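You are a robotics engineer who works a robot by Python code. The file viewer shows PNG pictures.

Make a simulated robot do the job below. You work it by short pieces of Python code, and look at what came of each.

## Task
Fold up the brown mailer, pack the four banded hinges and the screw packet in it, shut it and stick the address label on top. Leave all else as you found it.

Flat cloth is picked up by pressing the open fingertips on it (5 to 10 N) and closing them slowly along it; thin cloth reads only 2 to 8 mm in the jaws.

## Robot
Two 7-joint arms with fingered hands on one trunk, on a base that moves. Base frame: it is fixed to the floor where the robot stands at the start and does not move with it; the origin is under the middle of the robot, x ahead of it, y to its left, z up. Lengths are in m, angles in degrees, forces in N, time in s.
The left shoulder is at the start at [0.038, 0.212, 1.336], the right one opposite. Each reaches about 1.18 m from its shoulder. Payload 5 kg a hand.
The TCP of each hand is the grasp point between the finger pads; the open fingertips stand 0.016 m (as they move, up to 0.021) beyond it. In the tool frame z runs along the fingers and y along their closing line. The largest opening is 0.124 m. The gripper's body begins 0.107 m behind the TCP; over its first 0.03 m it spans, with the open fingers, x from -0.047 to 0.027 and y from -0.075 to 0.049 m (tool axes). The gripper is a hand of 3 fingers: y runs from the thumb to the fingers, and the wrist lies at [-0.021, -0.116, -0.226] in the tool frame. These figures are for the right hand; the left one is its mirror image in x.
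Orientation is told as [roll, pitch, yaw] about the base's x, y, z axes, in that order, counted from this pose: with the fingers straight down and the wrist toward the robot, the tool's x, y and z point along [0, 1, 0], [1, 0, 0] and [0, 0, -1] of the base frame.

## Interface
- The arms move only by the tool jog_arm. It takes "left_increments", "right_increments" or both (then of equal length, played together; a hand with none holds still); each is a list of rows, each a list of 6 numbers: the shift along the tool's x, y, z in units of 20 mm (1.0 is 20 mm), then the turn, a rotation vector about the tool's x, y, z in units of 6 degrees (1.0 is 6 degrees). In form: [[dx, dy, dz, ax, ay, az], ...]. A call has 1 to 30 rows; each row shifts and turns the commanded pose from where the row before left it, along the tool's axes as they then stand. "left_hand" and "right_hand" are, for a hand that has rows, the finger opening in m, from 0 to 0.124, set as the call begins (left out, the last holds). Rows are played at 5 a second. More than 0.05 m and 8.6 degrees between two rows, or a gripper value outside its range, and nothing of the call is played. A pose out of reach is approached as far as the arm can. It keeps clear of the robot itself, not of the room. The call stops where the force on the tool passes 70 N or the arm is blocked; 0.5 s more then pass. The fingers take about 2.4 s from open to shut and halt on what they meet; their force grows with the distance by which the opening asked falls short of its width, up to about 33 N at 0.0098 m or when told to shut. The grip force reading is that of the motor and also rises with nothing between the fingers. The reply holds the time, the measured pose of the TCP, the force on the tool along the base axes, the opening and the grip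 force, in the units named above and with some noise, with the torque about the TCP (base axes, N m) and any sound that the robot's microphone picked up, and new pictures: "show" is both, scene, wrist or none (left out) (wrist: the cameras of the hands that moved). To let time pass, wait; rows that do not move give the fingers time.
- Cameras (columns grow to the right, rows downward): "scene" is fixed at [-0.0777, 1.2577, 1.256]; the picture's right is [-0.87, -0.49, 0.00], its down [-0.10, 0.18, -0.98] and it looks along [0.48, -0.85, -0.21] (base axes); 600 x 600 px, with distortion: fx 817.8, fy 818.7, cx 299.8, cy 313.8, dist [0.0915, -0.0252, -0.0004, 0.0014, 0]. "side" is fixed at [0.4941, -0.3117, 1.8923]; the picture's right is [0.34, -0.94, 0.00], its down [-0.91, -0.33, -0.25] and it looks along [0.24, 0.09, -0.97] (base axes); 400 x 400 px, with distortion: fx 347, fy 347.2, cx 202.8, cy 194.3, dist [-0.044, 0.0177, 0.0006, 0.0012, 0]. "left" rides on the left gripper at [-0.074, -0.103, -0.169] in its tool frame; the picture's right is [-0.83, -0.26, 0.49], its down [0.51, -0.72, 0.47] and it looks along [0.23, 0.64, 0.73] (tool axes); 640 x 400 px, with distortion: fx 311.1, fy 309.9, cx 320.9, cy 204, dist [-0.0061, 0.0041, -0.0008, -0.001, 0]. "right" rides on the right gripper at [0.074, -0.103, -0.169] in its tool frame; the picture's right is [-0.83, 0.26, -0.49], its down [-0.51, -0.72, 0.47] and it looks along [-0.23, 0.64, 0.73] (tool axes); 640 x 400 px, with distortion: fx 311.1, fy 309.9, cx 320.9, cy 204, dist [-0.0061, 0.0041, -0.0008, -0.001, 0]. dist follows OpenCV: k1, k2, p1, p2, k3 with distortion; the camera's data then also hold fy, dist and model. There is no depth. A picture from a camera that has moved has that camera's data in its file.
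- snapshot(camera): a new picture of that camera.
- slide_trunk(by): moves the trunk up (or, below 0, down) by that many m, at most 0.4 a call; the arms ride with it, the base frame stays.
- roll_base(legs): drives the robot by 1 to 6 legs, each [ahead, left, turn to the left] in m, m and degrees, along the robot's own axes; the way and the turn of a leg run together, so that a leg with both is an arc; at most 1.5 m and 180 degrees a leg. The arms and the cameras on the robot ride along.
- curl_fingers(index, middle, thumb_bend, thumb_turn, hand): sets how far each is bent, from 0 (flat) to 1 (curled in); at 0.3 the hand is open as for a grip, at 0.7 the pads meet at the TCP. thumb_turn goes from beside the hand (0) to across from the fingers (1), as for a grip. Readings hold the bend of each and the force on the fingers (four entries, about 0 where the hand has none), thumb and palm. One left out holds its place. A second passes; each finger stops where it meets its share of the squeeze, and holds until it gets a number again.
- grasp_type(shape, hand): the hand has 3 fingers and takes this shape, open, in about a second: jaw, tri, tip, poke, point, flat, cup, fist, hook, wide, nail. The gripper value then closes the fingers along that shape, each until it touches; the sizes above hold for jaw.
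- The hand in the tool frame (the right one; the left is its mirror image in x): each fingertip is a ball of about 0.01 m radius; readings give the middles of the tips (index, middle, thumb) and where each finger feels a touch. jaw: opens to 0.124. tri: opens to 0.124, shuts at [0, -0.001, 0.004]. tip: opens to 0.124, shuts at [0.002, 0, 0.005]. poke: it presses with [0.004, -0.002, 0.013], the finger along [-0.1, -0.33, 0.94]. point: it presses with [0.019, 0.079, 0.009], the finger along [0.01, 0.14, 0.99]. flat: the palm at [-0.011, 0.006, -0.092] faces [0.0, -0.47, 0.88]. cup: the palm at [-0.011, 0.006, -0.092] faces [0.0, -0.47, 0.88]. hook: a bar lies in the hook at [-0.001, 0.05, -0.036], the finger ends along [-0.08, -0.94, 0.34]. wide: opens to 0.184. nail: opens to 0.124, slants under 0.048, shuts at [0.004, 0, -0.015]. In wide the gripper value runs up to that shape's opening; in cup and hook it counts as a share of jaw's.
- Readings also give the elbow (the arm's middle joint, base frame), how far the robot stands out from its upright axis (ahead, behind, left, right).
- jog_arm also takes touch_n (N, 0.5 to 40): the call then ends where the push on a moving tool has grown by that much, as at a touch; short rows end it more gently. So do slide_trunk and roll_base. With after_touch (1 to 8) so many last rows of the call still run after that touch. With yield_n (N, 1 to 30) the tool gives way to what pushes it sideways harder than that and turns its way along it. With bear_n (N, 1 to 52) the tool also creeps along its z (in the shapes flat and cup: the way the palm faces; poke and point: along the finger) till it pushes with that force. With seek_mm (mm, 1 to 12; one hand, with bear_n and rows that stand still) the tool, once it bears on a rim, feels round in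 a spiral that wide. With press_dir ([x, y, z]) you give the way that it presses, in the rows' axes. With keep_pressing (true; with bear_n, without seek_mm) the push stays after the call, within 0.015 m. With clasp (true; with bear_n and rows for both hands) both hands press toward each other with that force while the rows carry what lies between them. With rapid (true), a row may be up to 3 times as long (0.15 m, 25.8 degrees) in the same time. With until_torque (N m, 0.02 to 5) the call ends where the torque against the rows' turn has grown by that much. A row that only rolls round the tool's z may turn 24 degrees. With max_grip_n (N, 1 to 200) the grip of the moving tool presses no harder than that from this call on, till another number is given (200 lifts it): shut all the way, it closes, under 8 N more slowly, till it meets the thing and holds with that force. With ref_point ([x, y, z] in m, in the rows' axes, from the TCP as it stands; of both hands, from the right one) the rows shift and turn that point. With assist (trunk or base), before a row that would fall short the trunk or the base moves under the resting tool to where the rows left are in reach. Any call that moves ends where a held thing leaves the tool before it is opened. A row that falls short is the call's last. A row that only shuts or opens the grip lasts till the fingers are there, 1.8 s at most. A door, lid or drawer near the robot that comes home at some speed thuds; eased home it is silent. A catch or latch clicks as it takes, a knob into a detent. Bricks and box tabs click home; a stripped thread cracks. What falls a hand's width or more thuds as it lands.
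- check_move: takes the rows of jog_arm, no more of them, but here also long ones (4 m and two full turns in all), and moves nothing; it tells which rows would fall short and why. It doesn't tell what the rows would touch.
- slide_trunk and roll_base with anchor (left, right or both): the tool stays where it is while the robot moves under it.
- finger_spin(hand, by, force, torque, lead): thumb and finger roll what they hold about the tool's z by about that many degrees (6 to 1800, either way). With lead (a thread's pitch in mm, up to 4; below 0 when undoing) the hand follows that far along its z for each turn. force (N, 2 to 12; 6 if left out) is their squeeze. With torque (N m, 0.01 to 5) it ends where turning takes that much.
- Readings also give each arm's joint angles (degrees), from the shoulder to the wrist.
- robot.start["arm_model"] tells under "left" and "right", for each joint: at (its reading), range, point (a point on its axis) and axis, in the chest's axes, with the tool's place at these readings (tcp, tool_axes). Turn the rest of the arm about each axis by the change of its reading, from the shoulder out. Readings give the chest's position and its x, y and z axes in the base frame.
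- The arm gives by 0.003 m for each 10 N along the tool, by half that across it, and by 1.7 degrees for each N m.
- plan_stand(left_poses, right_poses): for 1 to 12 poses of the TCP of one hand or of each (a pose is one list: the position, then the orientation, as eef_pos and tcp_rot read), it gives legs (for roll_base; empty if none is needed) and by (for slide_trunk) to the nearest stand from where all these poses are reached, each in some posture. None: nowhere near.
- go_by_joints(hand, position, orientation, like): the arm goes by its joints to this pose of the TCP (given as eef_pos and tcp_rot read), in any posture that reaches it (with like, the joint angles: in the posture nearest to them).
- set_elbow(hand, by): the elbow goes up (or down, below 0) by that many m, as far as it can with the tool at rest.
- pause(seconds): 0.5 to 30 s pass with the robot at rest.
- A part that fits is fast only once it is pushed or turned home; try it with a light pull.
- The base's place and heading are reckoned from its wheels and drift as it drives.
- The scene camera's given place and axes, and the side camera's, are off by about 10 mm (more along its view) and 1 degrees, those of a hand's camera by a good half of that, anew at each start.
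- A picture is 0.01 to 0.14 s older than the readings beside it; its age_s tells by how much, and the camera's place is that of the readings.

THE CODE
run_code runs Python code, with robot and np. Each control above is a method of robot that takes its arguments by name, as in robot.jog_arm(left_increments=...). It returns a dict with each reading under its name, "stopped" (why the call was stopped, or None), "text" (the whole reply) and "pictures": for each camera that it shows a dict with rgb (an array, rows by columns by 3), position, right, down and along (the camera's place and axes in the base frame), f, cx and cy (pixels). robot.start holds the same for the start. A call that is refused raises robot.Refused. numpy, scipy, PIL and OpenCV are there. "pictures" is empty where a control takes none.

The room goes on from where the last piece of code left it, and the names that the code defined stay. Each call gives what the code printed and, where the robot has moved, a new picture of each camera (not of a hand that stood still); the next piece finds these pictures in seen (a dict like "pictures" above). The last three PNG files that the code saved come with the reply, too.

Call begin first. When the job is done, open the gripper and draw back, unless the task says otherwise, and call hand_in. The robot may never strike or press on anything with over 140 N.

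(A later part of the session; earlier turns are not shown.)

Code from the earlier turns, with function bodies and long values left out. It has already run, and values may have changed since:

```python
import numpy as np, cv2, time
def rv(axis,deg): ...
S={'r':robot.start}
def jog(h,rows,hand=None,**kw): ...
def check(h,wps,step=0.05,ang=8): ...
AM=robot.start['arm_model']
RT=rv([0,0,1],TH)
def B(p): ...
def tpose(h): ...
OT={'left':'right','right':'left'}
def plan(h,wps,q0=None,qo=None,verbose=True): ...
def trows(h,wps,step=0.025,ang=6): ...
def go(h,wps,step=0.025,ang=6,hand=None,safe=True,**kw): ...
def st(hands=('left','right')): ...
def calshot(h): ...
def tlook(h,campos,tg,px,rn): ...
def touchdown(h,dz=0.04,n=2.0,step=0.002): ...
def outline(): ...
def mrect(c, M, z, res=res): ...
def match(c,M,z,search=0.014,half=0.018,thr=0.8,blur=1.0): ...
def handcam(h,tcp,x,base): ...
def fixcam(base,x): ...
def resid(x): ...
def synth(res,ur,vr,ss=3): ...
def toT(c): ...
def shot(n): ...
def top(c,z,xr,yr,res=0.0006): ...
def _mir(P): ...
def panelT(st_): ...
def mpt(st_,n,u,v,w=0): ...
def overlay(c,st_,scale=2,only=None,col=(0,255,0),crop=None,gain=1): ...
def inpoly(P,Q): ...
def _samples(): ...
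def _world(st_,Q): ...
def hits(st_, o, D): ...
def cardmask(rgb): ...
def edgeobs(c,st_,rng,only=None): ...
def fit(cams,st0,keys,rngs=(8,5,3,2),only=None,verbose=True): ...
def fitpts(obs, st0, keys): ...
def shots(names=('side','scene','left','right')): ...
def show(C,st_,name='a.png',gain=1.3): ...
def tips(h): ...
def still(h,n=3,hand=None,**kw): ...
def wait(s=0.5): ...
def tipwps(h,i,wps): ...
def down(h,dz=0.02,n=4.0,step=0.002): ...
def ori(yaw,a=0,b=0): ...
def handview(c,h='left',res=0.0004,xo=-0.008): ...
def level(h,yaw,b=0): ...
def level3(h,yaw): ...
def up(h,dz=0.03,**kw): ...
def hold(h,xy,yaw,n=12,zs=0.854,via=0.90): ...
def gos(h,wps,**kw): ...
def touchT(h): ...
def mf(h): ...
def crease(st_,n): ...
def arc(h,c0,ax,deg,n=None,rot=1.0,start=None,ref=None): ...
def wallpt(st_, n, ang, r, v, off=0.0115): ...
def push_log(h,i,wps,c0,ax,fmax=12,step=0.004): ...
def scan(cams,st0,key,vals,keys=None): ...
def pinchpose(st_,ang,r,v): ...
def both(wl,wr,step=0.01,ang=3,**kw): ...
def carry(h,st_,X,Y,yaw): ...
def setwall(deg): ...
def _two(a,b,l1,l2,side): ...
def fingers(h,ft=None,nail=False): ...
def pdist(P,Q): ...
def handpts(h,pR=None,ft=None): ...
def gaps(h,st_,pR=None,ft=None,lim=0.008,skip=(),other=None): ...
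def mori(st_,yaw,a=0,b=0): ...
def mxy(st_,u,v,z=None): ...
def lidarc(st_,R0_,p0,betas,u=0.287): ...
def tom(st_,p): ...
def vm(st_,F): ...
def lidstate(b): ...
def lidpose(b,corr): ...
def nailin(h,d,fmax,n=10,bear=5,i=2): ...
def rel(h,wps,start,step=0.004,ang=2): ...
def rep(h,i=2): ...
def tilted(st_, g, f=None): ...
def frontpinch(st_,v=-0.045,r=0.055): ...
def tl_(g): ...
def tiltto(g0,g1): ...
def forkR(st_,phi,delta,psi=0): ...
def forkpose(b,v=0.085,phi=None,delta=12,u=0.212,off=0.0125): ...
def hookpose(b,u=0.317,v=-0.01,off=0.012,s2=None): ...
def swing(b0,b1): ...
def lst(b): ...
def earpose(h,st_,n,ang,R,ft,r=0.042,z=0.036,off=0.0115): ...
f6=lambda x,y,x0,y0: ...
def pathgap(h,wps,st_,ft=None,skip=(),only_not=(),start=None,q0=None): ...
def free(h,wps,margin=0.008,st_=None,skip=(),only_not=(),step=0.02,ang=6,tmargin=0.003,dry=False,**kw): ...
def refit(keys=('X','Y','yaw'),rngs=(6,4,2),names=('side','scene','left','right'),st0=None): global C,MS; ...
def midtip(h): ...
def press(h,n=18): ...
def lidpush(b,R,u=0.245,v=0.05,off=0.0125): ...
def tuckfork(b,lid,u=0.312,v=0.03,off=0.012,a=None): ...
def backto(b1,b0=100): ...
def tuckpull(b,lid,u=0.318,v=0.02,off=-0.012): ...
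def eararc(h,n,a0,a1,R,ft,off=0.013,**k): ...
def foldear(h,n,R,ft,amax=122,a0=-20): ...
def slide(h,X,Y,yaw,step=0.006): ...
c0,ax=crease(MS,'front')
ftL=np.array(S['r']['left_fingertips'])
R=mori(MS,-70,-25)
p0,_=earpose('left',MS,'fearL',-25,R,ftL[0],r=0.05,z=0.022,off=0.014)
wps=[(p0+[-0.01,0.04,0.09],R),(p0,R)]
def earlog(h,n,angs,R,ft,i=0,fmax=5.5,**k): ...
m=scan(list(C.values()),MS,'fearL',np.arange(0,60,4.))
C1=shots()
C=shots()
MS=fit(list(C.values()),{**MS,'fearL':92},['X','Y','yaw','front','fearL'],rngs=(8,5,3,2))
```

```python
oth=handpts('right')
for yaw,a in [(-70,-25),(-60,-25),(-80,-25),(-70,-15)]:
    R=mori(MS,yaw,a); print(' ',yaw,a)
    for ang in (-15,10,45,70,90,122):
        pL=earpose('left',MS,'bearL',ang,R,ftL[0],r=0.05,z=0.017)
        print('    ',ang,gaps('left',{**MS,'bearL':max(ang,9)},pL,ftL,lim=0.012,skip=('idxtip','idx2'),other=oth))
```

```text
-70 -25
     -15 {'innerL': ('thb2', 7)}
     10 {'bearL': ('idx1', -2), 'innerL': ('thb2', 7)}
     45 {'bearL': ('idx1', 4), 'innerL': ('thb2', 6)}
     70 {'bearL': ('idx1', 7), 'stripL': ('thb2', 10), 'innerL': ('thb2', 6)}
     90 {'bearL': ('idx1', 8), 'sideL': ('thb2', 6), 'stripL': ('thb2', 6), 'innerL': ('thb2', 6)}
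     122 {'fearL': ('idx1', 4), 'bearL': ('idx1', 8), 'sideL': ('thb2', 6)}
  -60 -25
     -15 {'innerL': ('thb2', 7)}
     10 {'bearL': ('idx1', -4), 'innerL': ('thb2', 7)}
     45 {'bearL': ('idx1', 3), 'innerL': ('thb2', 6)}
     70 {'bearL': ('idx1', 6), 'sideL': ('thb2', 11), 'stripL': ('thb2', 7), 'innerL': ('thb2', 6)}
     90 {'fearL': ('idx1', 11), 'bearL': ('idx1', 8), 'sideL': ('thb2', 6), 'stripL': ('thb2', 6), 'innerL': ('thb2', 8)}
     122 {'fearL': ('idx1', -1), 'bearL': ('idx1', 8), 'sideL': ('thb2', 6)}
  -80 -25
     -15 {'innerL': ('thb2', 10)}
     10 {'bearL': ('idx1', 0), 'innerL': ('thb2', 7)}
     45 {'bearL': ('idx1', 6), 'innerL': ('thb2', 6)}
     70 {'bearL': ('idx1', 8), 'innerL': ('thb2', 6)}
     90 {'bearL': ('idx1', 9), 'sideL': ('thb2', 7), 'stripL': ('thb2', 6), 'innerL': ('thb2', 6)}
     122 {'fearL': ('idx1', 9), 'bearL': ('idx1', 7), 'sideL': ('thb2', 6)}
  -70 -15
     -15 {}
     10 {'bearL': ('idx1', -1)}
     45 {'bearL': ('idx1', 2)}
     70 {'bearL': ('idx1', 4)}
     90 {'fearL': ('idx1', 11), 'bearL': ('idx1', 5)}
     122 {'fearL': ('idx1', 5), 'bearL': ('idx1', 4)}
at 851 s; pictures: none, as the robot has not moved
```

```python
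R=mori(MS,-82,-22)
for ang in (-15,10,45,70,90,122):
    pL=earpose('left',MS,'bearL',ang,R,ftL[0],r=0.05,z=0.018)
    print('    ',ang,gaps('left',{**MS,'bearL':max(ang,9)},pL,ftL,lim=0.015,skip=('idxtip','idx2'),other=oth))
wps=tipwps('left',0,[(mxy(MS,-0.02,0.195,0.03),R),(mxy(MS,0.09,0.195,0.03),R)])+[earpose('left',MS,'bearL',-14,R,ftL[0],r=0.05,z=0.018)]
free('left',wps,dry=True)
free('left',wps,margin=0.006)
ok=earlog('left','bearL',[0,10,20,30,40,50,65],R,ftL[0],fmax=3,r=0.05,z=0.018)
C=shots(); MS=fit(list(C.values()),{**MS,'bearL':65},['X','Y','yaw','back','bearL'],rngs=(6,4,2)); show(C,MS)
```

```text
-15 {}
     10 {'bearL': ('idx1', 0), 'innerL': ('thb2', 12)}
     45 {'bearL': ('idx1', 5), 'innerL': ('thb2', 11)}
     70 {'bearL': ('idx1', 7), 'innerL': ('thb2', 11)}
     90 {'fearL': ('idx1', 14), 'bearL': ('idx1', 8), 'sideL': ('thb2', 12), 'stripL': ('thb2', 11), 'innerL': ('thb2', 11)}
     122 {'fearL': ('idx1', 10), 'bearL': ('idx1', 6), 'sideL': ('thb2', 11)}
gaps card (0.0126, 'idxtip', 'sideL', 0) hand (0.0762, 'idx2', 'idx2', 0) room (0.0096, 'idxtip', 'table', 2)
plan left: err 0.1975 room 0.036 ('palm', 'table') other 0.087 ('palm', 'palm') jmarg 23(j4) q=[87, 53, -114, 113, 71, -2, -14] elbow=[0.43 0.58 1.22]
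plan left: err 0.1375 room 0.062 ('palm', 'table') other 0.095 ('palm', 'palm') jmarg 23(j4) q=[87, 60, -114, 121, 71, -5, -14] elbow=[0.39 0.62 1.23]
Traceback (most recent call last):
  File "code98", line 7, in <module>
    free('left',wps,margin=0.006)
    ~~~~^^^^^^^^^^^^^^^^^^^^^^^^^
RuntimeError: unsafe plan
at 851 s; pictures: none, as the robot has not moved
```

```python
print(AM['left']['range']); st(('left',))
def chk(h,wps): 
    print(check(h,[(B(a),RT@A) for a,A in wps]))
chk('left',wps)
for yaw,a in [(-82,-22),(-75,-22),(-70,-22),(-70,-15),(-80,-10),(-80,-30)]:
    R=mori(MS,yaw,a); print(yaw,a)
    w=tipwps('left',0,[(mxy(MS,-0.02,0.195,0.03),R),(mxy(MS,0.09,0.195,0.03),R)])+[earpose('left',MS,'bearL',x,R,ftL[0],r=0.05,z=0.018) for x in (-14,40,80,122)]
    plan('left',w)
```

```text
[[-66.0, 170.0], [-23.0, 147.0], [-147.0, 147.0], [2.0, 144.0], [-164.0, 164.0], [-115.0, 115.0], [-172.0, 172.0]]
t=851.3 stop=None
  L p=[0.6191 0.1224 0.8425] rpy=[  0.1 -24.9 -64.1] F=[-0.1 -0.1  0.2] w=0.0000 g=0.0 ff=[0.0, 0.0, 0.1, 0.0, 0.0, 0.1] el=[0.36 0.63 1.24] q=[86, 64, -114, 118, 73, 3, -14]
  extra: {'right_still pressing with': 10, 'right_touch': [[0.0059, -0.0001, 0.0041], [-0.016, 0.0013, 0.0047], [-0.001, -0.0027, 0.0039]]}
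every row is in reach
left fingertips at the last pose, as now bent (base frame): [[0.71, 0.232, 0.873], [0.693, 0.342, 0.904], [0.684, 0.275, 0.888]]
-82 -22
plan left: err 0.1975 room 0.036 ('palm', 'table') other 0.067 ('palm', 'palm') jmarg 23(j4) q=[87, 53, -114, 115, 71, -3, -14] elbow=[0.43 0.58 1.22]
-75 -22
plan left: err 0.0001 room -0.024 ('fore', 'press') other 0.108 ('palm', 'palm') jmarg 0(j3) q=[99, 52, -126, 111, 48, 5, 19] elbow=[0.45 0.58 1.28]
-70 -22
plan left: err 0.0001 room -0.011 ('fore', 'press') other 0.105 ('palm', 'palm') jmarg 1(j3) q=[84, 57, -106, 114, 57, -5, 5] elbow=[0.4  0.6  1.22]
-70 -15
plan left: err 0.0002 room 0.009 ('fore', 'press') other 0.094 ('palm', 'palm') jmarg 1(j3) q=[99, 53, -121, 116, 37, -8, 34] elbow=[0.45 0.58 1.28]
-80 -10
plan left: err 0.0002 room -0.009 ('fore', 'press') other 0.093 ('palm', 'palm') jmarg 26(j3) q=[102, 51, -121, 111, 99, -14, -31] elbow=[0.47 0.57 1.29]
-80 -30
plan left: err 0.0001 room -0.055 ('fore', 'press') other 0.125 ('palm', 'palm') jmarg 6(j3) q=[99, 49, -130, 104, 43, 21, 22] elbow=[0.47 0.56 1.27]
at 851 s; pictures: scene, side
```

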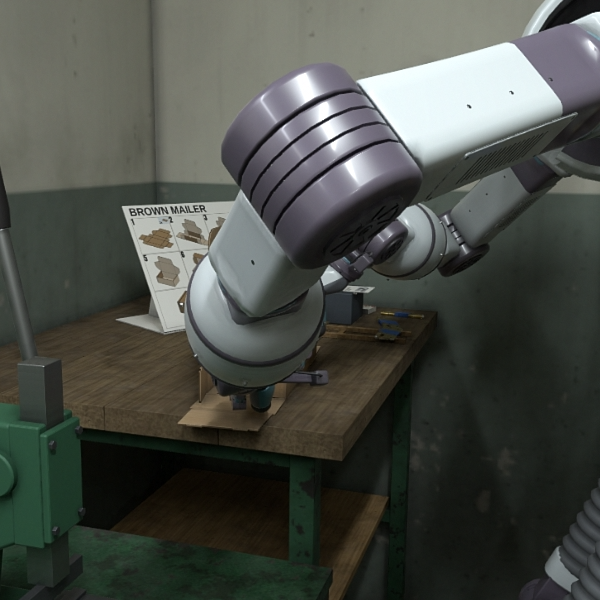

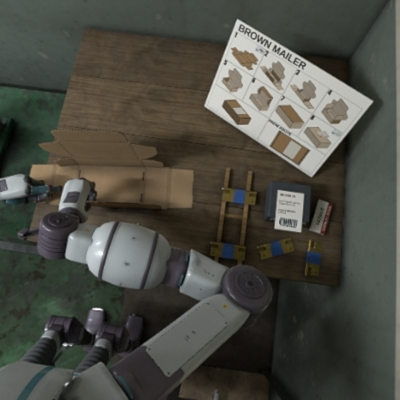

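```python
for yaw,a,b in [(-70,-4,0),(-60,-4,0),(-60,-10,0),(-50,-10,0),(-65,0,0),(-50,-5,-10),(-50,-5,10)]:
    R=mori(MS,yaw,a,b); print(yaw,a,b)
    w0=tipwps('left',0,[(mxy(MS,-0.02,0.16,0.04),R),(mxy(MS,0.02,0.187,0.03),R),(mxy(MS,0.09,0.187,0.025),R)])
    w=w0+[earpose('left',MS,'bearL',x,R,ftL[0],r=0.05,z=0.018) for x in (-14,40,80,122)]
    plan('left',w); print('   ',pathgap('left',w[:4],MS)[0])
    for ang in (10,45,90,122):
        pL=earpose('left',MS,'bearL',ang,R,ftL[0],r=0.05,z=0.018)
        print('    ',ang,gaps('left',{**MS,'bearL':max(ang,9)},pL,ftL,lim=0.01,skip=('idxtip','idx2'),other=oth))
```

```text
-70 -4 0
plan left: err 0.0002 room 0.017 ('fore', 'press') other 0.077 ('palm', 'palm') jmarg 20(j4) q=[85, 54, -98, 117, 64, -33, 4] elbow=[0.43 0.59 1.22]
    (0.0067, 'idx2', 'bearL', 2)
     10 {'bearL': ('idx1', 0)}
     45 {'bearL': ('idx1', 0)}
     90 {'bearL': ('idx1', 0)}
     122 {'fearL': ('thbtip', 7), 'bearL': ('idx1', -1)}
-60 -4 0
plan left: err 0.0001 room 0.035 ('fore', 'press') other 0.070 ('palm', 'palm') jmarg 16(j4) q=[69, 55, -81, 121, 49, -43, 18] elbow=[0.39 0.59 1.15]
    (0.0069, 'idx2', 'bearL', 2)
     10 {'bearL': ('idx1', -2)}
     45 {'bearL': ('idx1', 0)}
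     90 {'bearL': ('idx1', 0)}
     122 {'fearL': ('thbtip', 3), 'bearL': ('idx1', 0)}
-60 -10 0
plan left: err 0.0000 room 0.035 ('fore', 'press') other 0.078 ('palm', 'palm') jmarg 16(j4) q=[63, 56, -77, 121, 45, -36, 18] elbow=[0.36 0.6  1.14]
    (0.0086, 'idx2', 'bearL', 2)
     10 {'bearL': ('idx1', -3)}
     45 {'bearL': ('idx1', 1)}
     90 {'bearL': ('idx1', 2)}
     122 {'fearL': ('idx1', 5), 'bearL': ('idx1', 2)}
-50 -10 0
plan left: err 0.0001 room 0.067 ('fore', 'press') other 0.063 ('cam', 'cam') jmarg 12(j4) q=[49, 53, -64, 126, 31, -46, 29] elbow=[0.33 0.58 1.08]
    (0.0064, 'thbtip', 'bearL', 3)
     10 {'bearL': ('idx1', -5)}
     45 {'bearL': ('idx1', 0)}
     90 {'fearL': ('idx1', 9), 'bearL': ('idx1', 2)}
     122 {'fearL': ('thbtip', 1), 'bearL': ('idx1', 2)}
-65 0 0
plan left: err 0.0000 room 0.030 ('fore', 'press') other 0.069 ('palm', 'palm') jmarg 18(j4) q=[78, 54, -89, 119, 57, -43, 12] elbow=[0.42 0.58 1.19]
    (0.0056, 'idx2', 'bearL', 2)
     10 {'bearL': ('idx1', 0)}
     45 {'bearL': ('idx1', 0)}
     90 {'bearL': ('idx1', -2)}
     122 {'fearL': ('thbtip', 3), 'bearL': ('idx1', -2)}
-50 -5 -10
plan left: err 0.0001 room 0.035 ('fore', 'press') other 0.071 ('cam', 'cam') jmarg 16(j4) q=[64, 56, -77, 121, 49, -41, 28] elbow=[0.37 0.59 1.14]
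    (0.0091, 'thbtip', 'bearL', 3)
     10 {'bearL': ('idx1', 2)}
     45 {'bearL': ('idx1', 4)}
     90 {'bearL': ('idx1', 3)}
     122 {'fearL': ('thbtip', 2), 'bearL': ('idx1', 1)}
-50 -5 10
plan left: err 0.0001 room 0.075 ('palm', 'table') other 0.035 ('cam', 'cam') jmarg 8(j4) q=[50, 49, -64, 129, 23, -61, 28] elbow=[0.34 0.56 1.07]
    (0.0013, 'thbtip', 'bearL', 3)
     10 {'bearL': ('idx1', -10)}
     45 {'bearL': ('idx1', -4)}
     90 {'fearL': ('idx1', 4), 'bearL': ('idx1', -2)}
     122 {'fearL': ('thbtip', -5), 'bearL': ('idx1', -1)}
at 851 s; pictures: none, as the robot has not moved
```

```python
R=mori(MS,-50,-7,-10)
w0=tipwps('left',0,[(mxy(MS,-0.02,0.16,0.04),R),(mxy(MS,0.02,0.189,0.03),R),(mxy(MS,0.092,0.189,0.025),R)])+[earpose('left',MS,'bearL',-14,R,ftL[0],r=0.05,z=0.018)]
free('left',w0,dry=True)
free('left',w0,margin=0.005)
ok=earlog('left','bearL',[0,10,20,30,40,50,65],R,ftL[0],fmax=3,r=0.05,z=0.018)
C=shots(); MS=fit(list(C.values()),{**MS,'bearL':65},['X','Y','yaw','back','bearL'],rngs=(6,4,2)); show(C,MS); st()
```

```text
gaps card (0.0096, 'thbtip', 'bearL', 3) hand (0.0704, 'idx2', 'idx2', 0) room (0.0096, 'idxtip', 'table', 3)
plan left: err 0.0001 room 0.035 ('fore', 'press') other 0.132 ('cam', 'cam') jmarg 16(j4) q=[68, 59, -78, 112, 66, -33, 11] elbow=[0.36 0.61 1.17]
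0 [0.0773 0.1546 0.0197] F [-0.1  0.2 -0.1] [0.0, 0.0, 0.0, 0.0, 0.0, 0.0] None  oF [0.7 2.4 9.3] 
10 [0.0694 0.1546 0.0203] F [0.4 0.1 0.1] [0.3, 0.0, 0.0, 0.0, 0.1, 0.0] None  oF [0.2 2.3 9.4] 
20 [0.058  0.1575 0.0194] F [ 0.9 -0.2 -0.5] [0.6, 0.1, 0.0, 0.0, 0.0, 0.0] tq 0.040 [0.049 0.154 0.019] oF [0.3 2.2 9.7] 
30 [0.0519 0.1536 0.0204] F [ 1.9  1.5 -0.1] [2.3, 0.0, 0.0, 0.0, 0.0, 0.0] tq 0.115 [0.045 0.15  0.019] oF [0.  1.2 9.8] 
40 [0.0386 0.1501 0.019 ] F [2.2 0.9 0. ] [1.9, 0.0, 0.0, 0.0, 0.0, 0.0] tq 0.117 [0.033 0.145 0.018] oF [-0.1  0.9 10. ] 
50 [0.0353 0.1472 0.0175] F [1.7 1.9 0.4] [2.2, 0.0, 0.0, 0.0, 0.1, 0.0] tq 0.116 [0.034 0.137 0.014] oF [-0.   0.7  9.8] 
65 [0.0218 0.1371 0.0194] F [0.9 0.9 0.6] [0.6, 0.1, 0.0, 0.0, 0.0, 0.0] tq 0.061 [0.02  0.126 0.014] oF [-0.1  0.4  9.4] 
fit {'X': 0.6672, 'Y': -0.0794, 'yaw': 6.9, 'back': 92.2, 'bearL': 66.4} n [367, 245, 193, 232] med 0.54
t=865.7 stop=None
  L p=[0.6373 0.1233 0.8587] rpy=[-10.   -6.8 -44.4] F=[0.8 1.  0.6] w=0.1191 g=0.1 ff=[0.6, 0.1, 0.0, 0.0, 0.0, 0.0] el=[0.34 0.62 1.16] q=[62, 61, -76, 121, 54, -35, 21]
  R p=[ 0.5973 -0.038   0.9019] rpy=[-0.2 -2.8  5.1] F=[-0.1  0.4  9.4] w=0.0006 g=30.1 ff=[19.8, 8.8, 0.1, 0.0, 28.5, 0.1] el=[ 0.4  -0.5   1.06] q=[58, 42, -73, 135, 14, -91, 74]
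  extra: {'left_touch': [[-0.0262, 0.0829, 0.0072], None, None], 'right_still pressing with': 10, 'right_touch': [[0.0056, -0.0002, 0.0035], [-0.0143, 0.0013, 0.0029], [-0.0011, -0.0038, 0.0034]]}
at 866 s; pictures: scene, left, side, a.png
```

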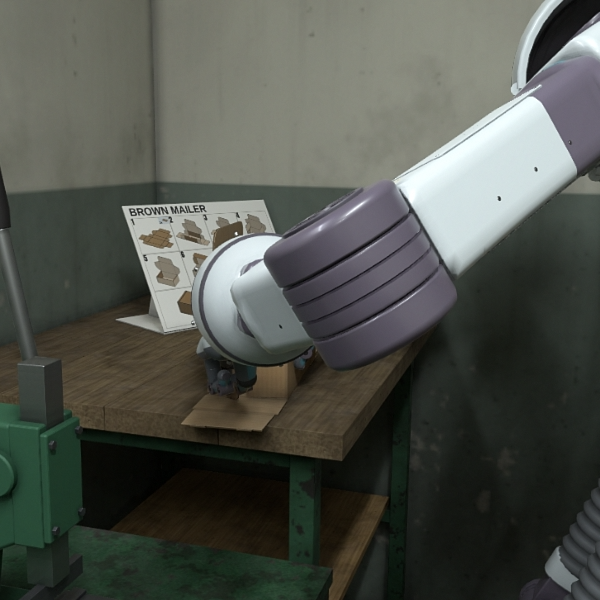

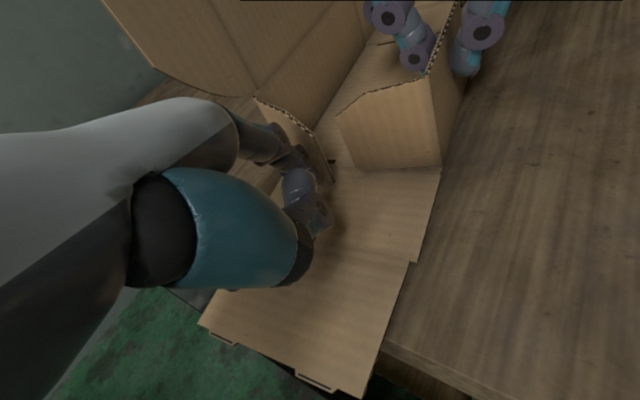

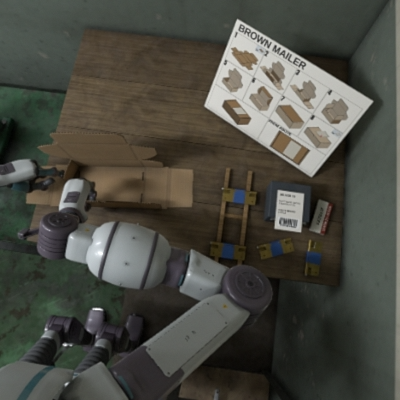

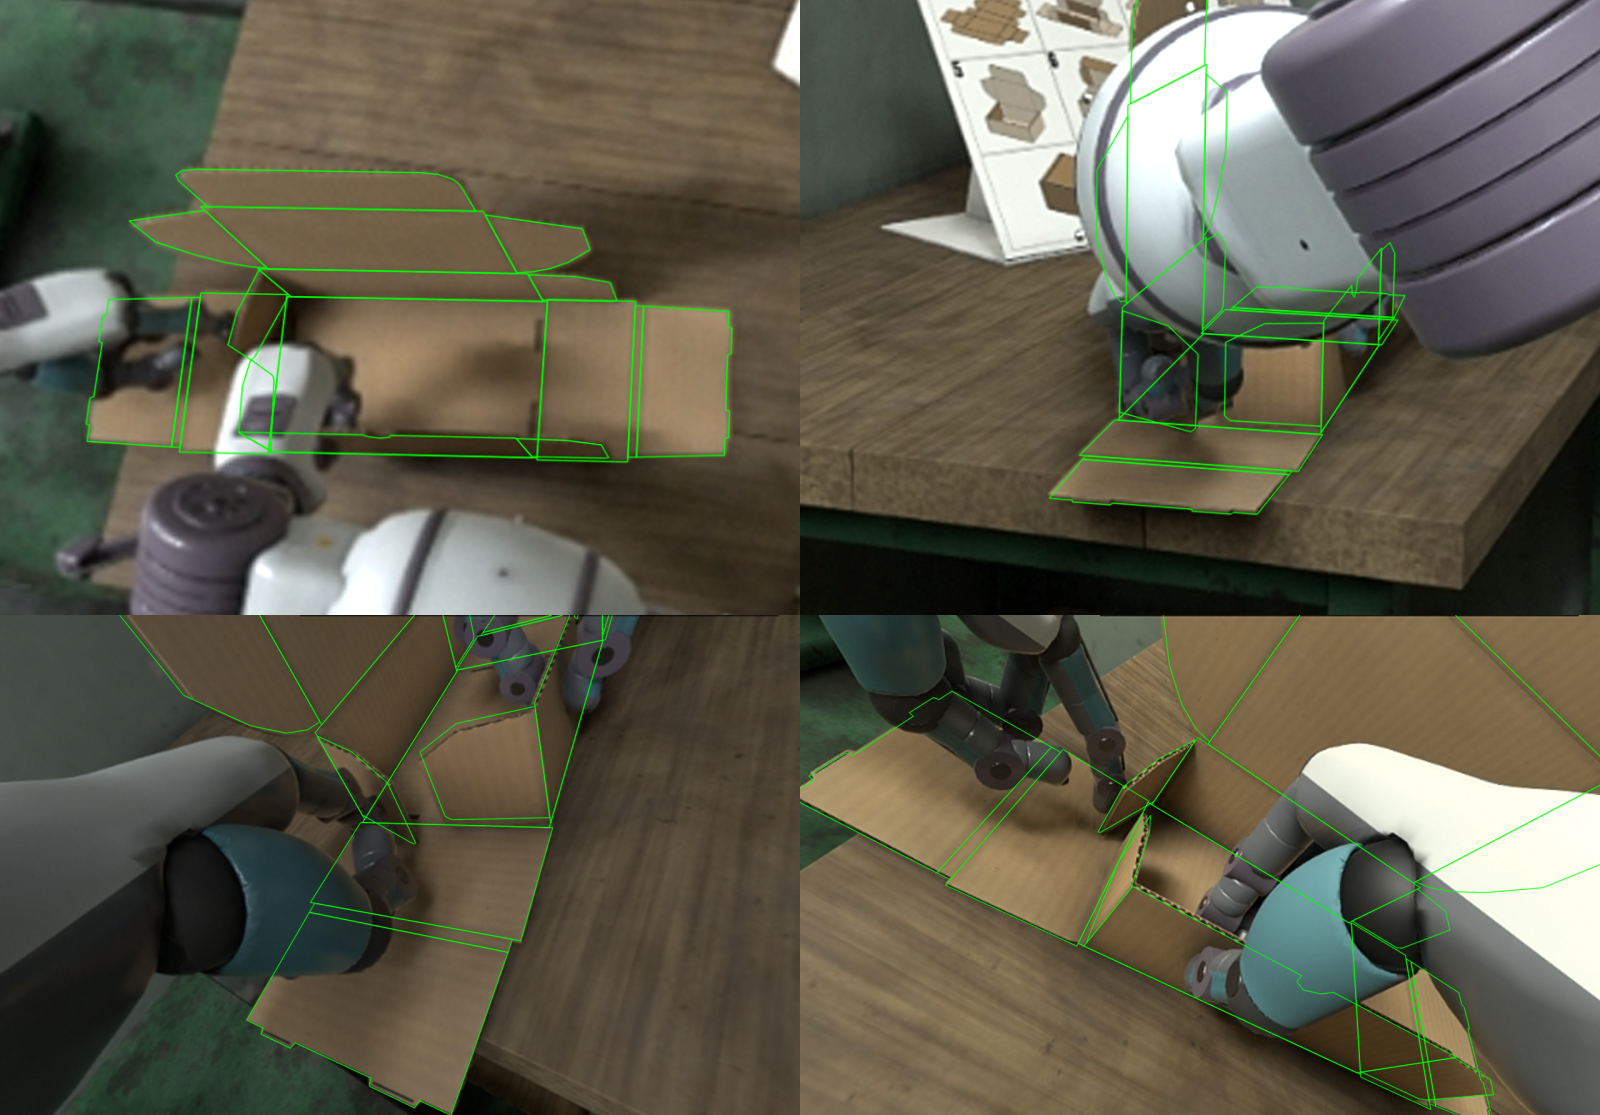

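```python
ok=earlog('left','bearL',[78,88,98,108,116,122],R,ftL[0],fmax=3.5,r=0.049,z=0.018)
C1=shots(); MS=fit(list(C1.values()),{**MS,'bearL':122},['X','Y','yaw','back','bearL'],rngs=(6,4,3,2)); show(C1,MS,'b.png')
earlog('left','bearL',[105,90,70],R,ftL[0],r=0.049,z=0.018)
C=shots(); MS=fit(list(C.values()),{**MS,'bearL':88},['X','Y','yaw','front','back','fearL','bearL'],rngs=(8,5,3,2)); show(C,MS)
```

```text
78 [0.0181 0.1265 0.0169] F [ 0.3  0.7 -0.3] [0.7, 0.0, 0.1, 0.0, 0.0, 0.1] tq 0.036 [0.018 0.116 0.012] oF [-0.2  0.5  9.7] 
88 [0.0159 0.1181 0.0186] F [ 0.4  1.  -0.3] [0.9, 0.0, 0.0, 0.0, 0.0, 0.0] tq 0.049 [0.015 0.106 0.013] oF [0.  0.9 9.6] 
98 [0.0167 0.1093 0.0163] F [ 0.1  0.8 -0.2] [0.6, 0.0, 0.0, 0.1, 0.1, 0.1] tq 0.040 [0.015 0.098 0.012] oF [0.  0.9 9.7] 
108 [0.0139 0.1013 0.0197] F [-0.   0.7 -0.8] [0.8, 0.1, 0.1, 0.0, 0.0, 0.1] tq 0.038 [0.014 0.089 0.015] oF [-0.1  0.8  9.4] 
116 [0.0155 0.0905 0.0169] F [-0.2  0.5  0.1] [0.6, 0.0, 0.0, 0.0, 0.1, 0.1] tq 0.034 [0.014 0.079 0.012] oF [-0.1  0.4  9.7] 
122 [0.0156 0.0894 0.0159] F [-0.8  0.7 -0.2] [0.8, 0.0, 0.0, 0.0, 0.0, 0.0] tq 0.060 [0.014 0.077 0.011] oF [0.1 0.9 9.6] 
fit {'X': 0.668, 'Y': -0.0799, 'yaw': 6.7, 'back': 91.9, 'bearL': 115.8} n [353, 262, 107, 220] med 0.46
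105 [0.0159 0.1019 0.0202] F [ 0.   0.3 -0.1] [0.4, 0.0, 0.0, 0.0, 0.1, 0.0] tq 0.014 [0.016 0.091 0.015] oF [-0.2  0.3  9.8] 
90 [0.0155 0.1169 0.018 ] F [0.1 0.4 0.2] [0.1, 0.0, 0.0, 0.0, 0.1, 0.0] None  oF [-0.2  0.9  9.1] 
70 [0.022  0.1329 0.0185] F [-0.3 -0.3 -0.2] [0.0, 0.0, 0.0, 0.0, 0.0, 0.0] None  oF [-0.1  0.6  9.4] 
fit {'X': 0.6678, 'Y': -0.0798, 'yaw': 6.7, 'front': 90.1, 'back': 91.7, 'fearL': 81.5, 'bearL': 83.2} n [371, 258, 176, 210] med 0.47
at 878 s; pictures: scene, left, side, b.png, a.png
```

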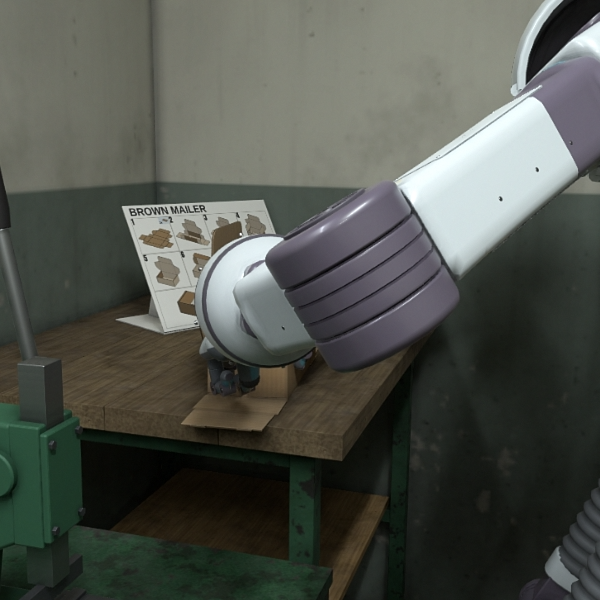

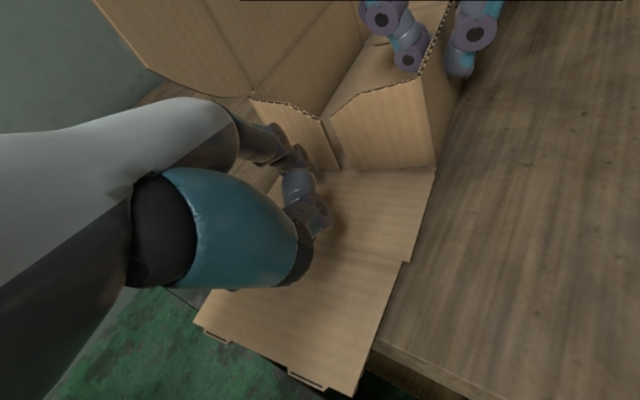

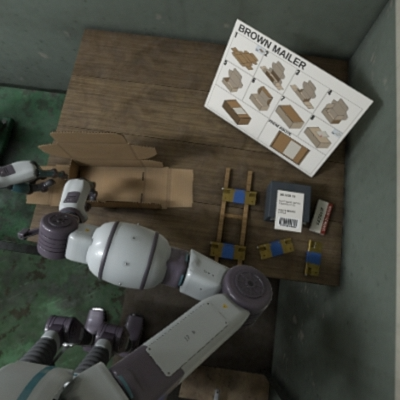

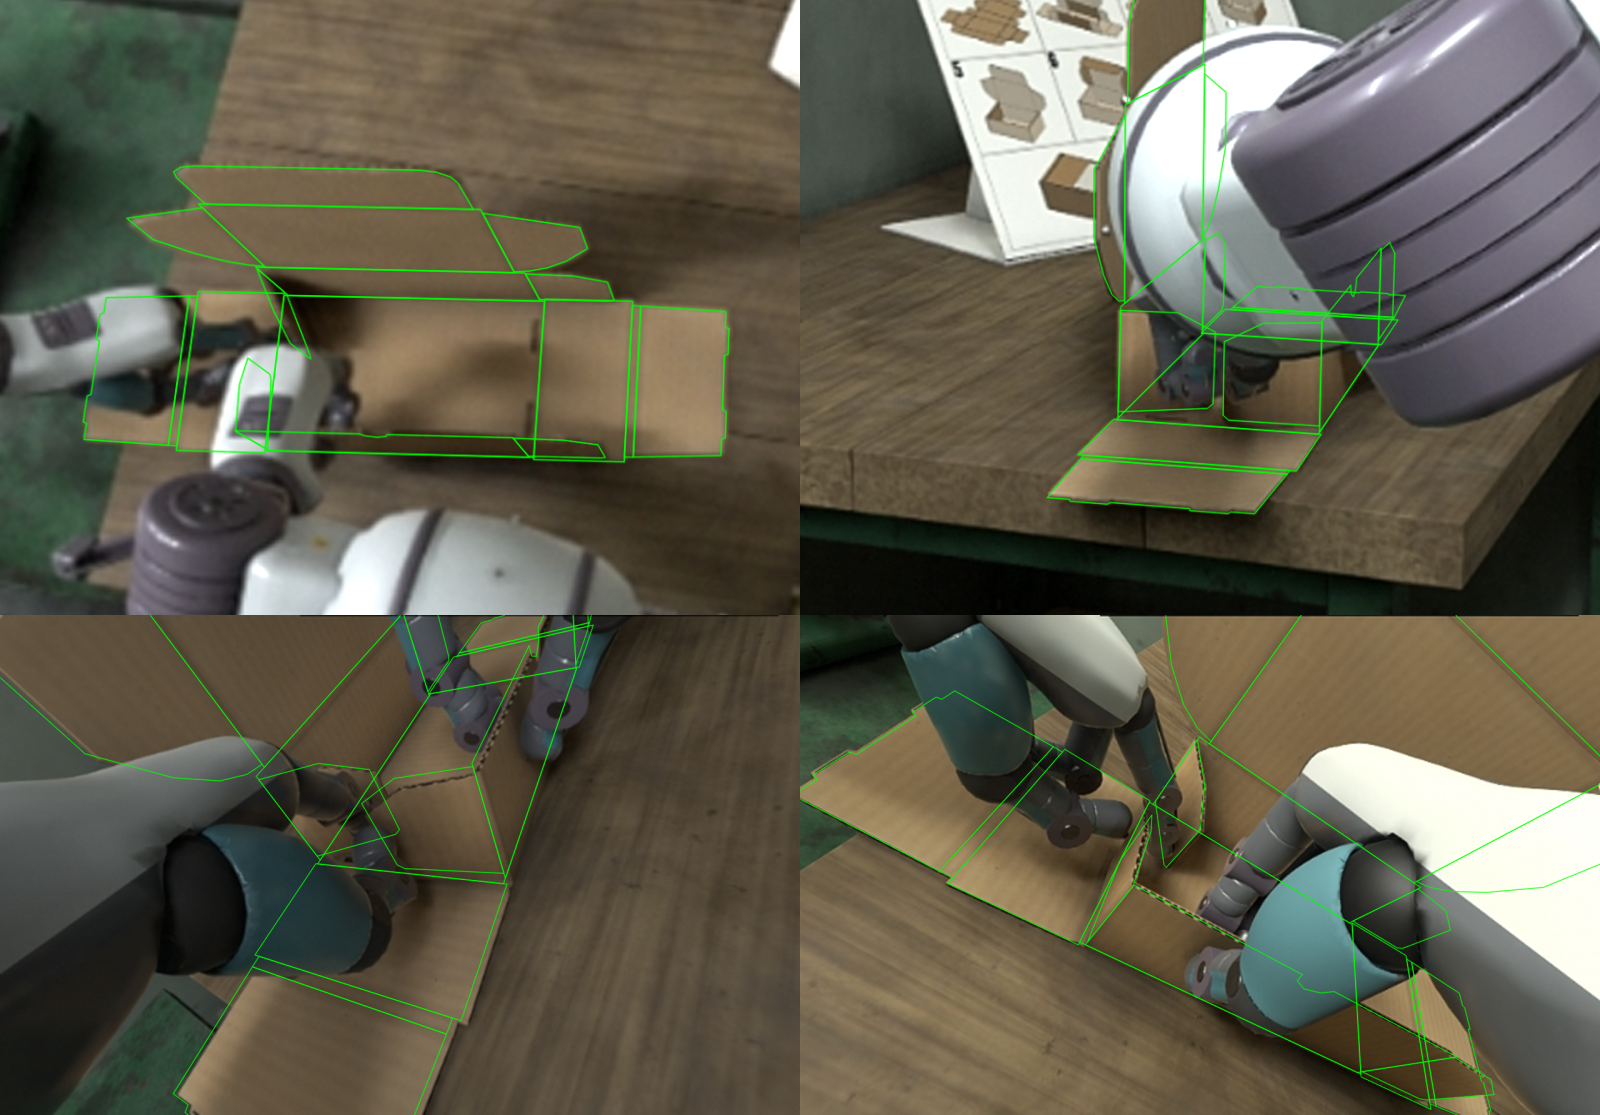

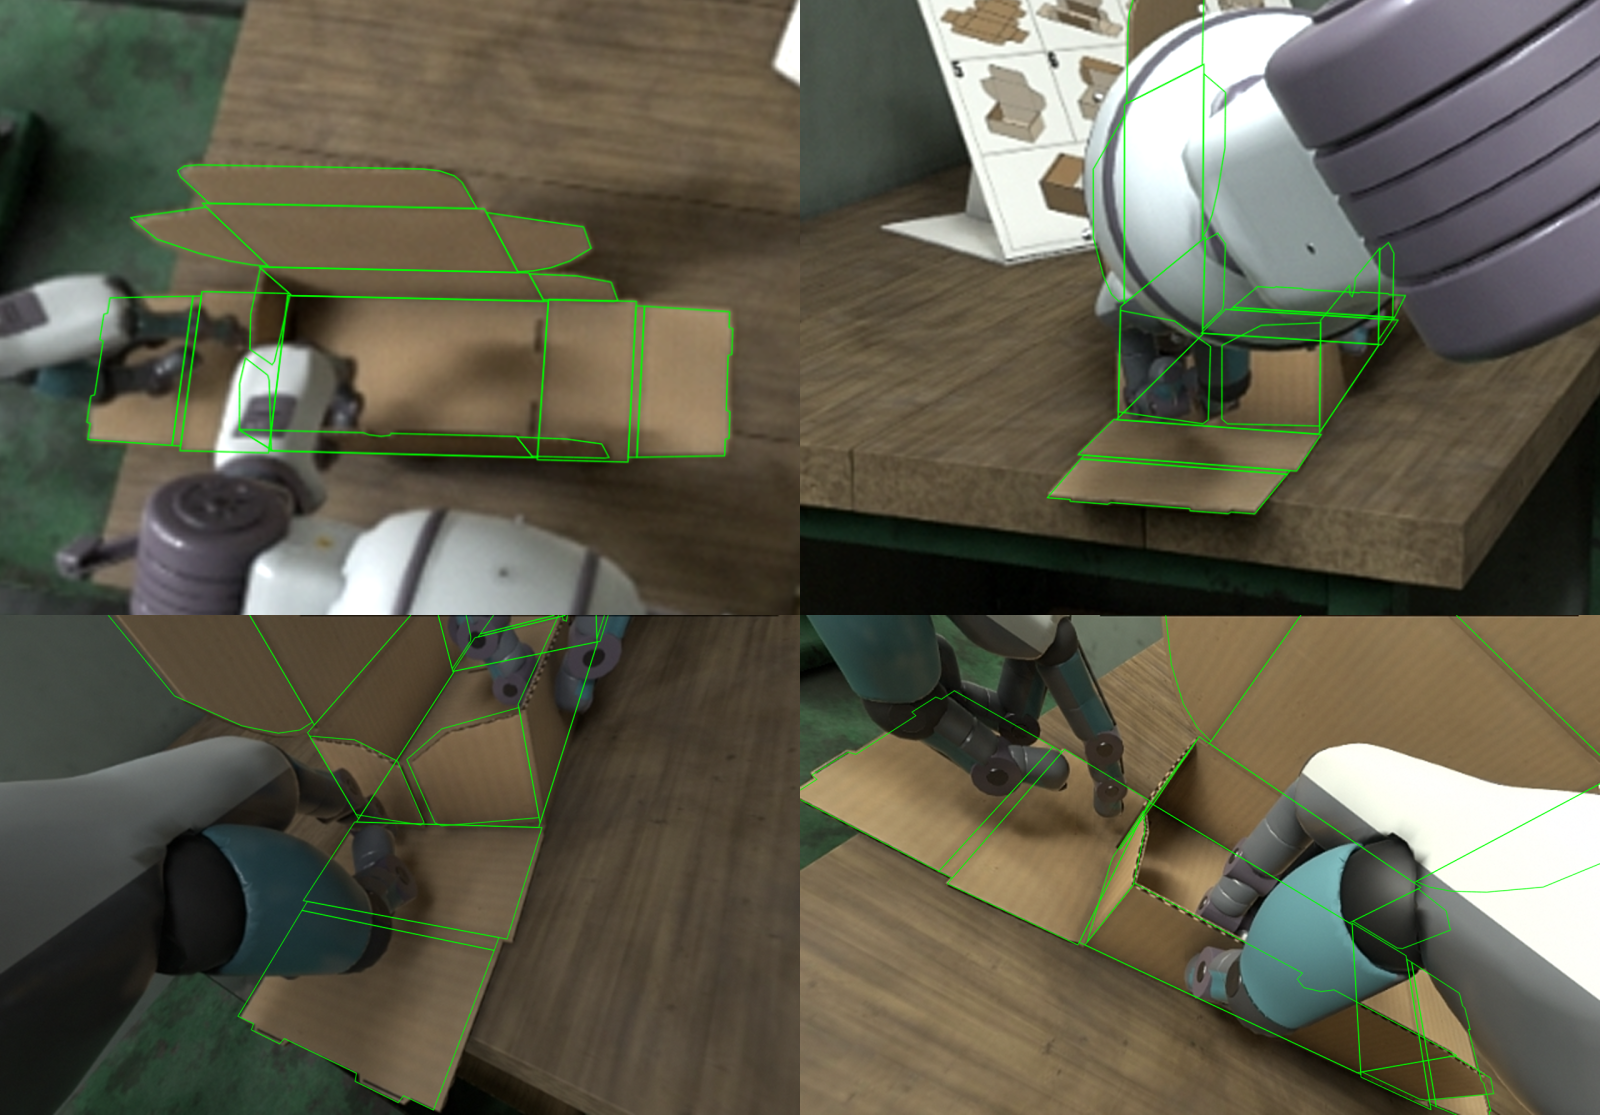

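```python
print(gaps('right',{**MS,'fearL':127},lim=0.015))
r=go('left',[earpose('left',MS,'bearL',a,R,ftL[0],r=0.049,z=0.018) for a in (85,100,112,120,128)],step=0.005); still('left',3); rep('left',0)
r=go('left',[earpose('left',MS,'bearL',a,R,ftL[0],r=0.049,z=0.018) for a in (112,90,65)],step=0.006)
Rf=mori(MS,-62,-12,0)
w=[earpose('left',MS,'fearL',65,Rf,ftL[0],r=0.05,z=0.02)]
free('left',w,margin=0.004)
r=go('left',[earpose('left',MS,'fearL',a,Rf,ftL[0],r=0.05,z=0.02) for a in (85,100,112,120,126)],step=0.005); still('left',3); rep('left',0)
r=go('left',[earpose('left',MS,'fearL',a,Rf,ftL[0],r=0.05,z=0.02) for a in (112,90,65)],step=0.006)
free('left',tipwps('left',0,[(mxy(MS,-0.04,0.20,0.08),Rf)]),margin=0.004)
refit(('X','Y','yaw','front','back','fearL','bearL'),(6,4,3,2),st0={**MS,'fearL':89,'bearL':89}); show(C,MS); st()
```

```text
{'front': ('thbtip', -3)}
[0.0195 0.0836 0.0179] F [-0.1  0.7 -0.6] [0.8, 0.0, 0.0, 0.0, 0.1, 0.1] [0.0279 0.0761 0.0151] 
[-0.0196  0.0852  0.0211] F [0.8 0.8 0.1] [0.8, 0.0, 0.0, 0.1, 0.0, 0.1] [-0.021   0.0738  0.0153] 
fit {'X': 0.6685, 'Y': -0.08, 'yaw': 6.7, 'front': 90.9, 'back': 91.9, 'fearL': 89.7, 'bearL': 91.3} n [364, 379, 258, 231] med 0.46
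t=894.0 stop=None
  L p=[0.575  0.1878 0.917 ] rpy=[  0.3 -11.8 -55.3] F=[ 0.2 -0.8  0. ] w=0.0000 g=0.1 ff=[0.0, 0.0, 0.0, 0.0, 0.0, 0.0] el=[0.25 0.67 1.24] q=[63, 76, -78, 132, 56, -27, 8]
  R p=[ 0.5987 -0.0384  0.9024] rpy=[-0.1 -2.8  5.1] F=[ 0.7  1.7 10.5] w=0.0002 g=30.1 ff=[20.0, 8.4, 0.0, 0.1, 27.7, 0.0] el=[ 0.4  -0.5   1.06] q=[57, 42, -73, 135, 13, -91, 74]
  extra: {'right_still pressing with': 10, 'right_touch': [[0.0054, -0.0013, 0.0033], [-0.0159, 0.0006, 0.0035], [-0.0008, -0.002, 0.0028]]}
at 894 s; pictures: scene, left, side, a.png
```

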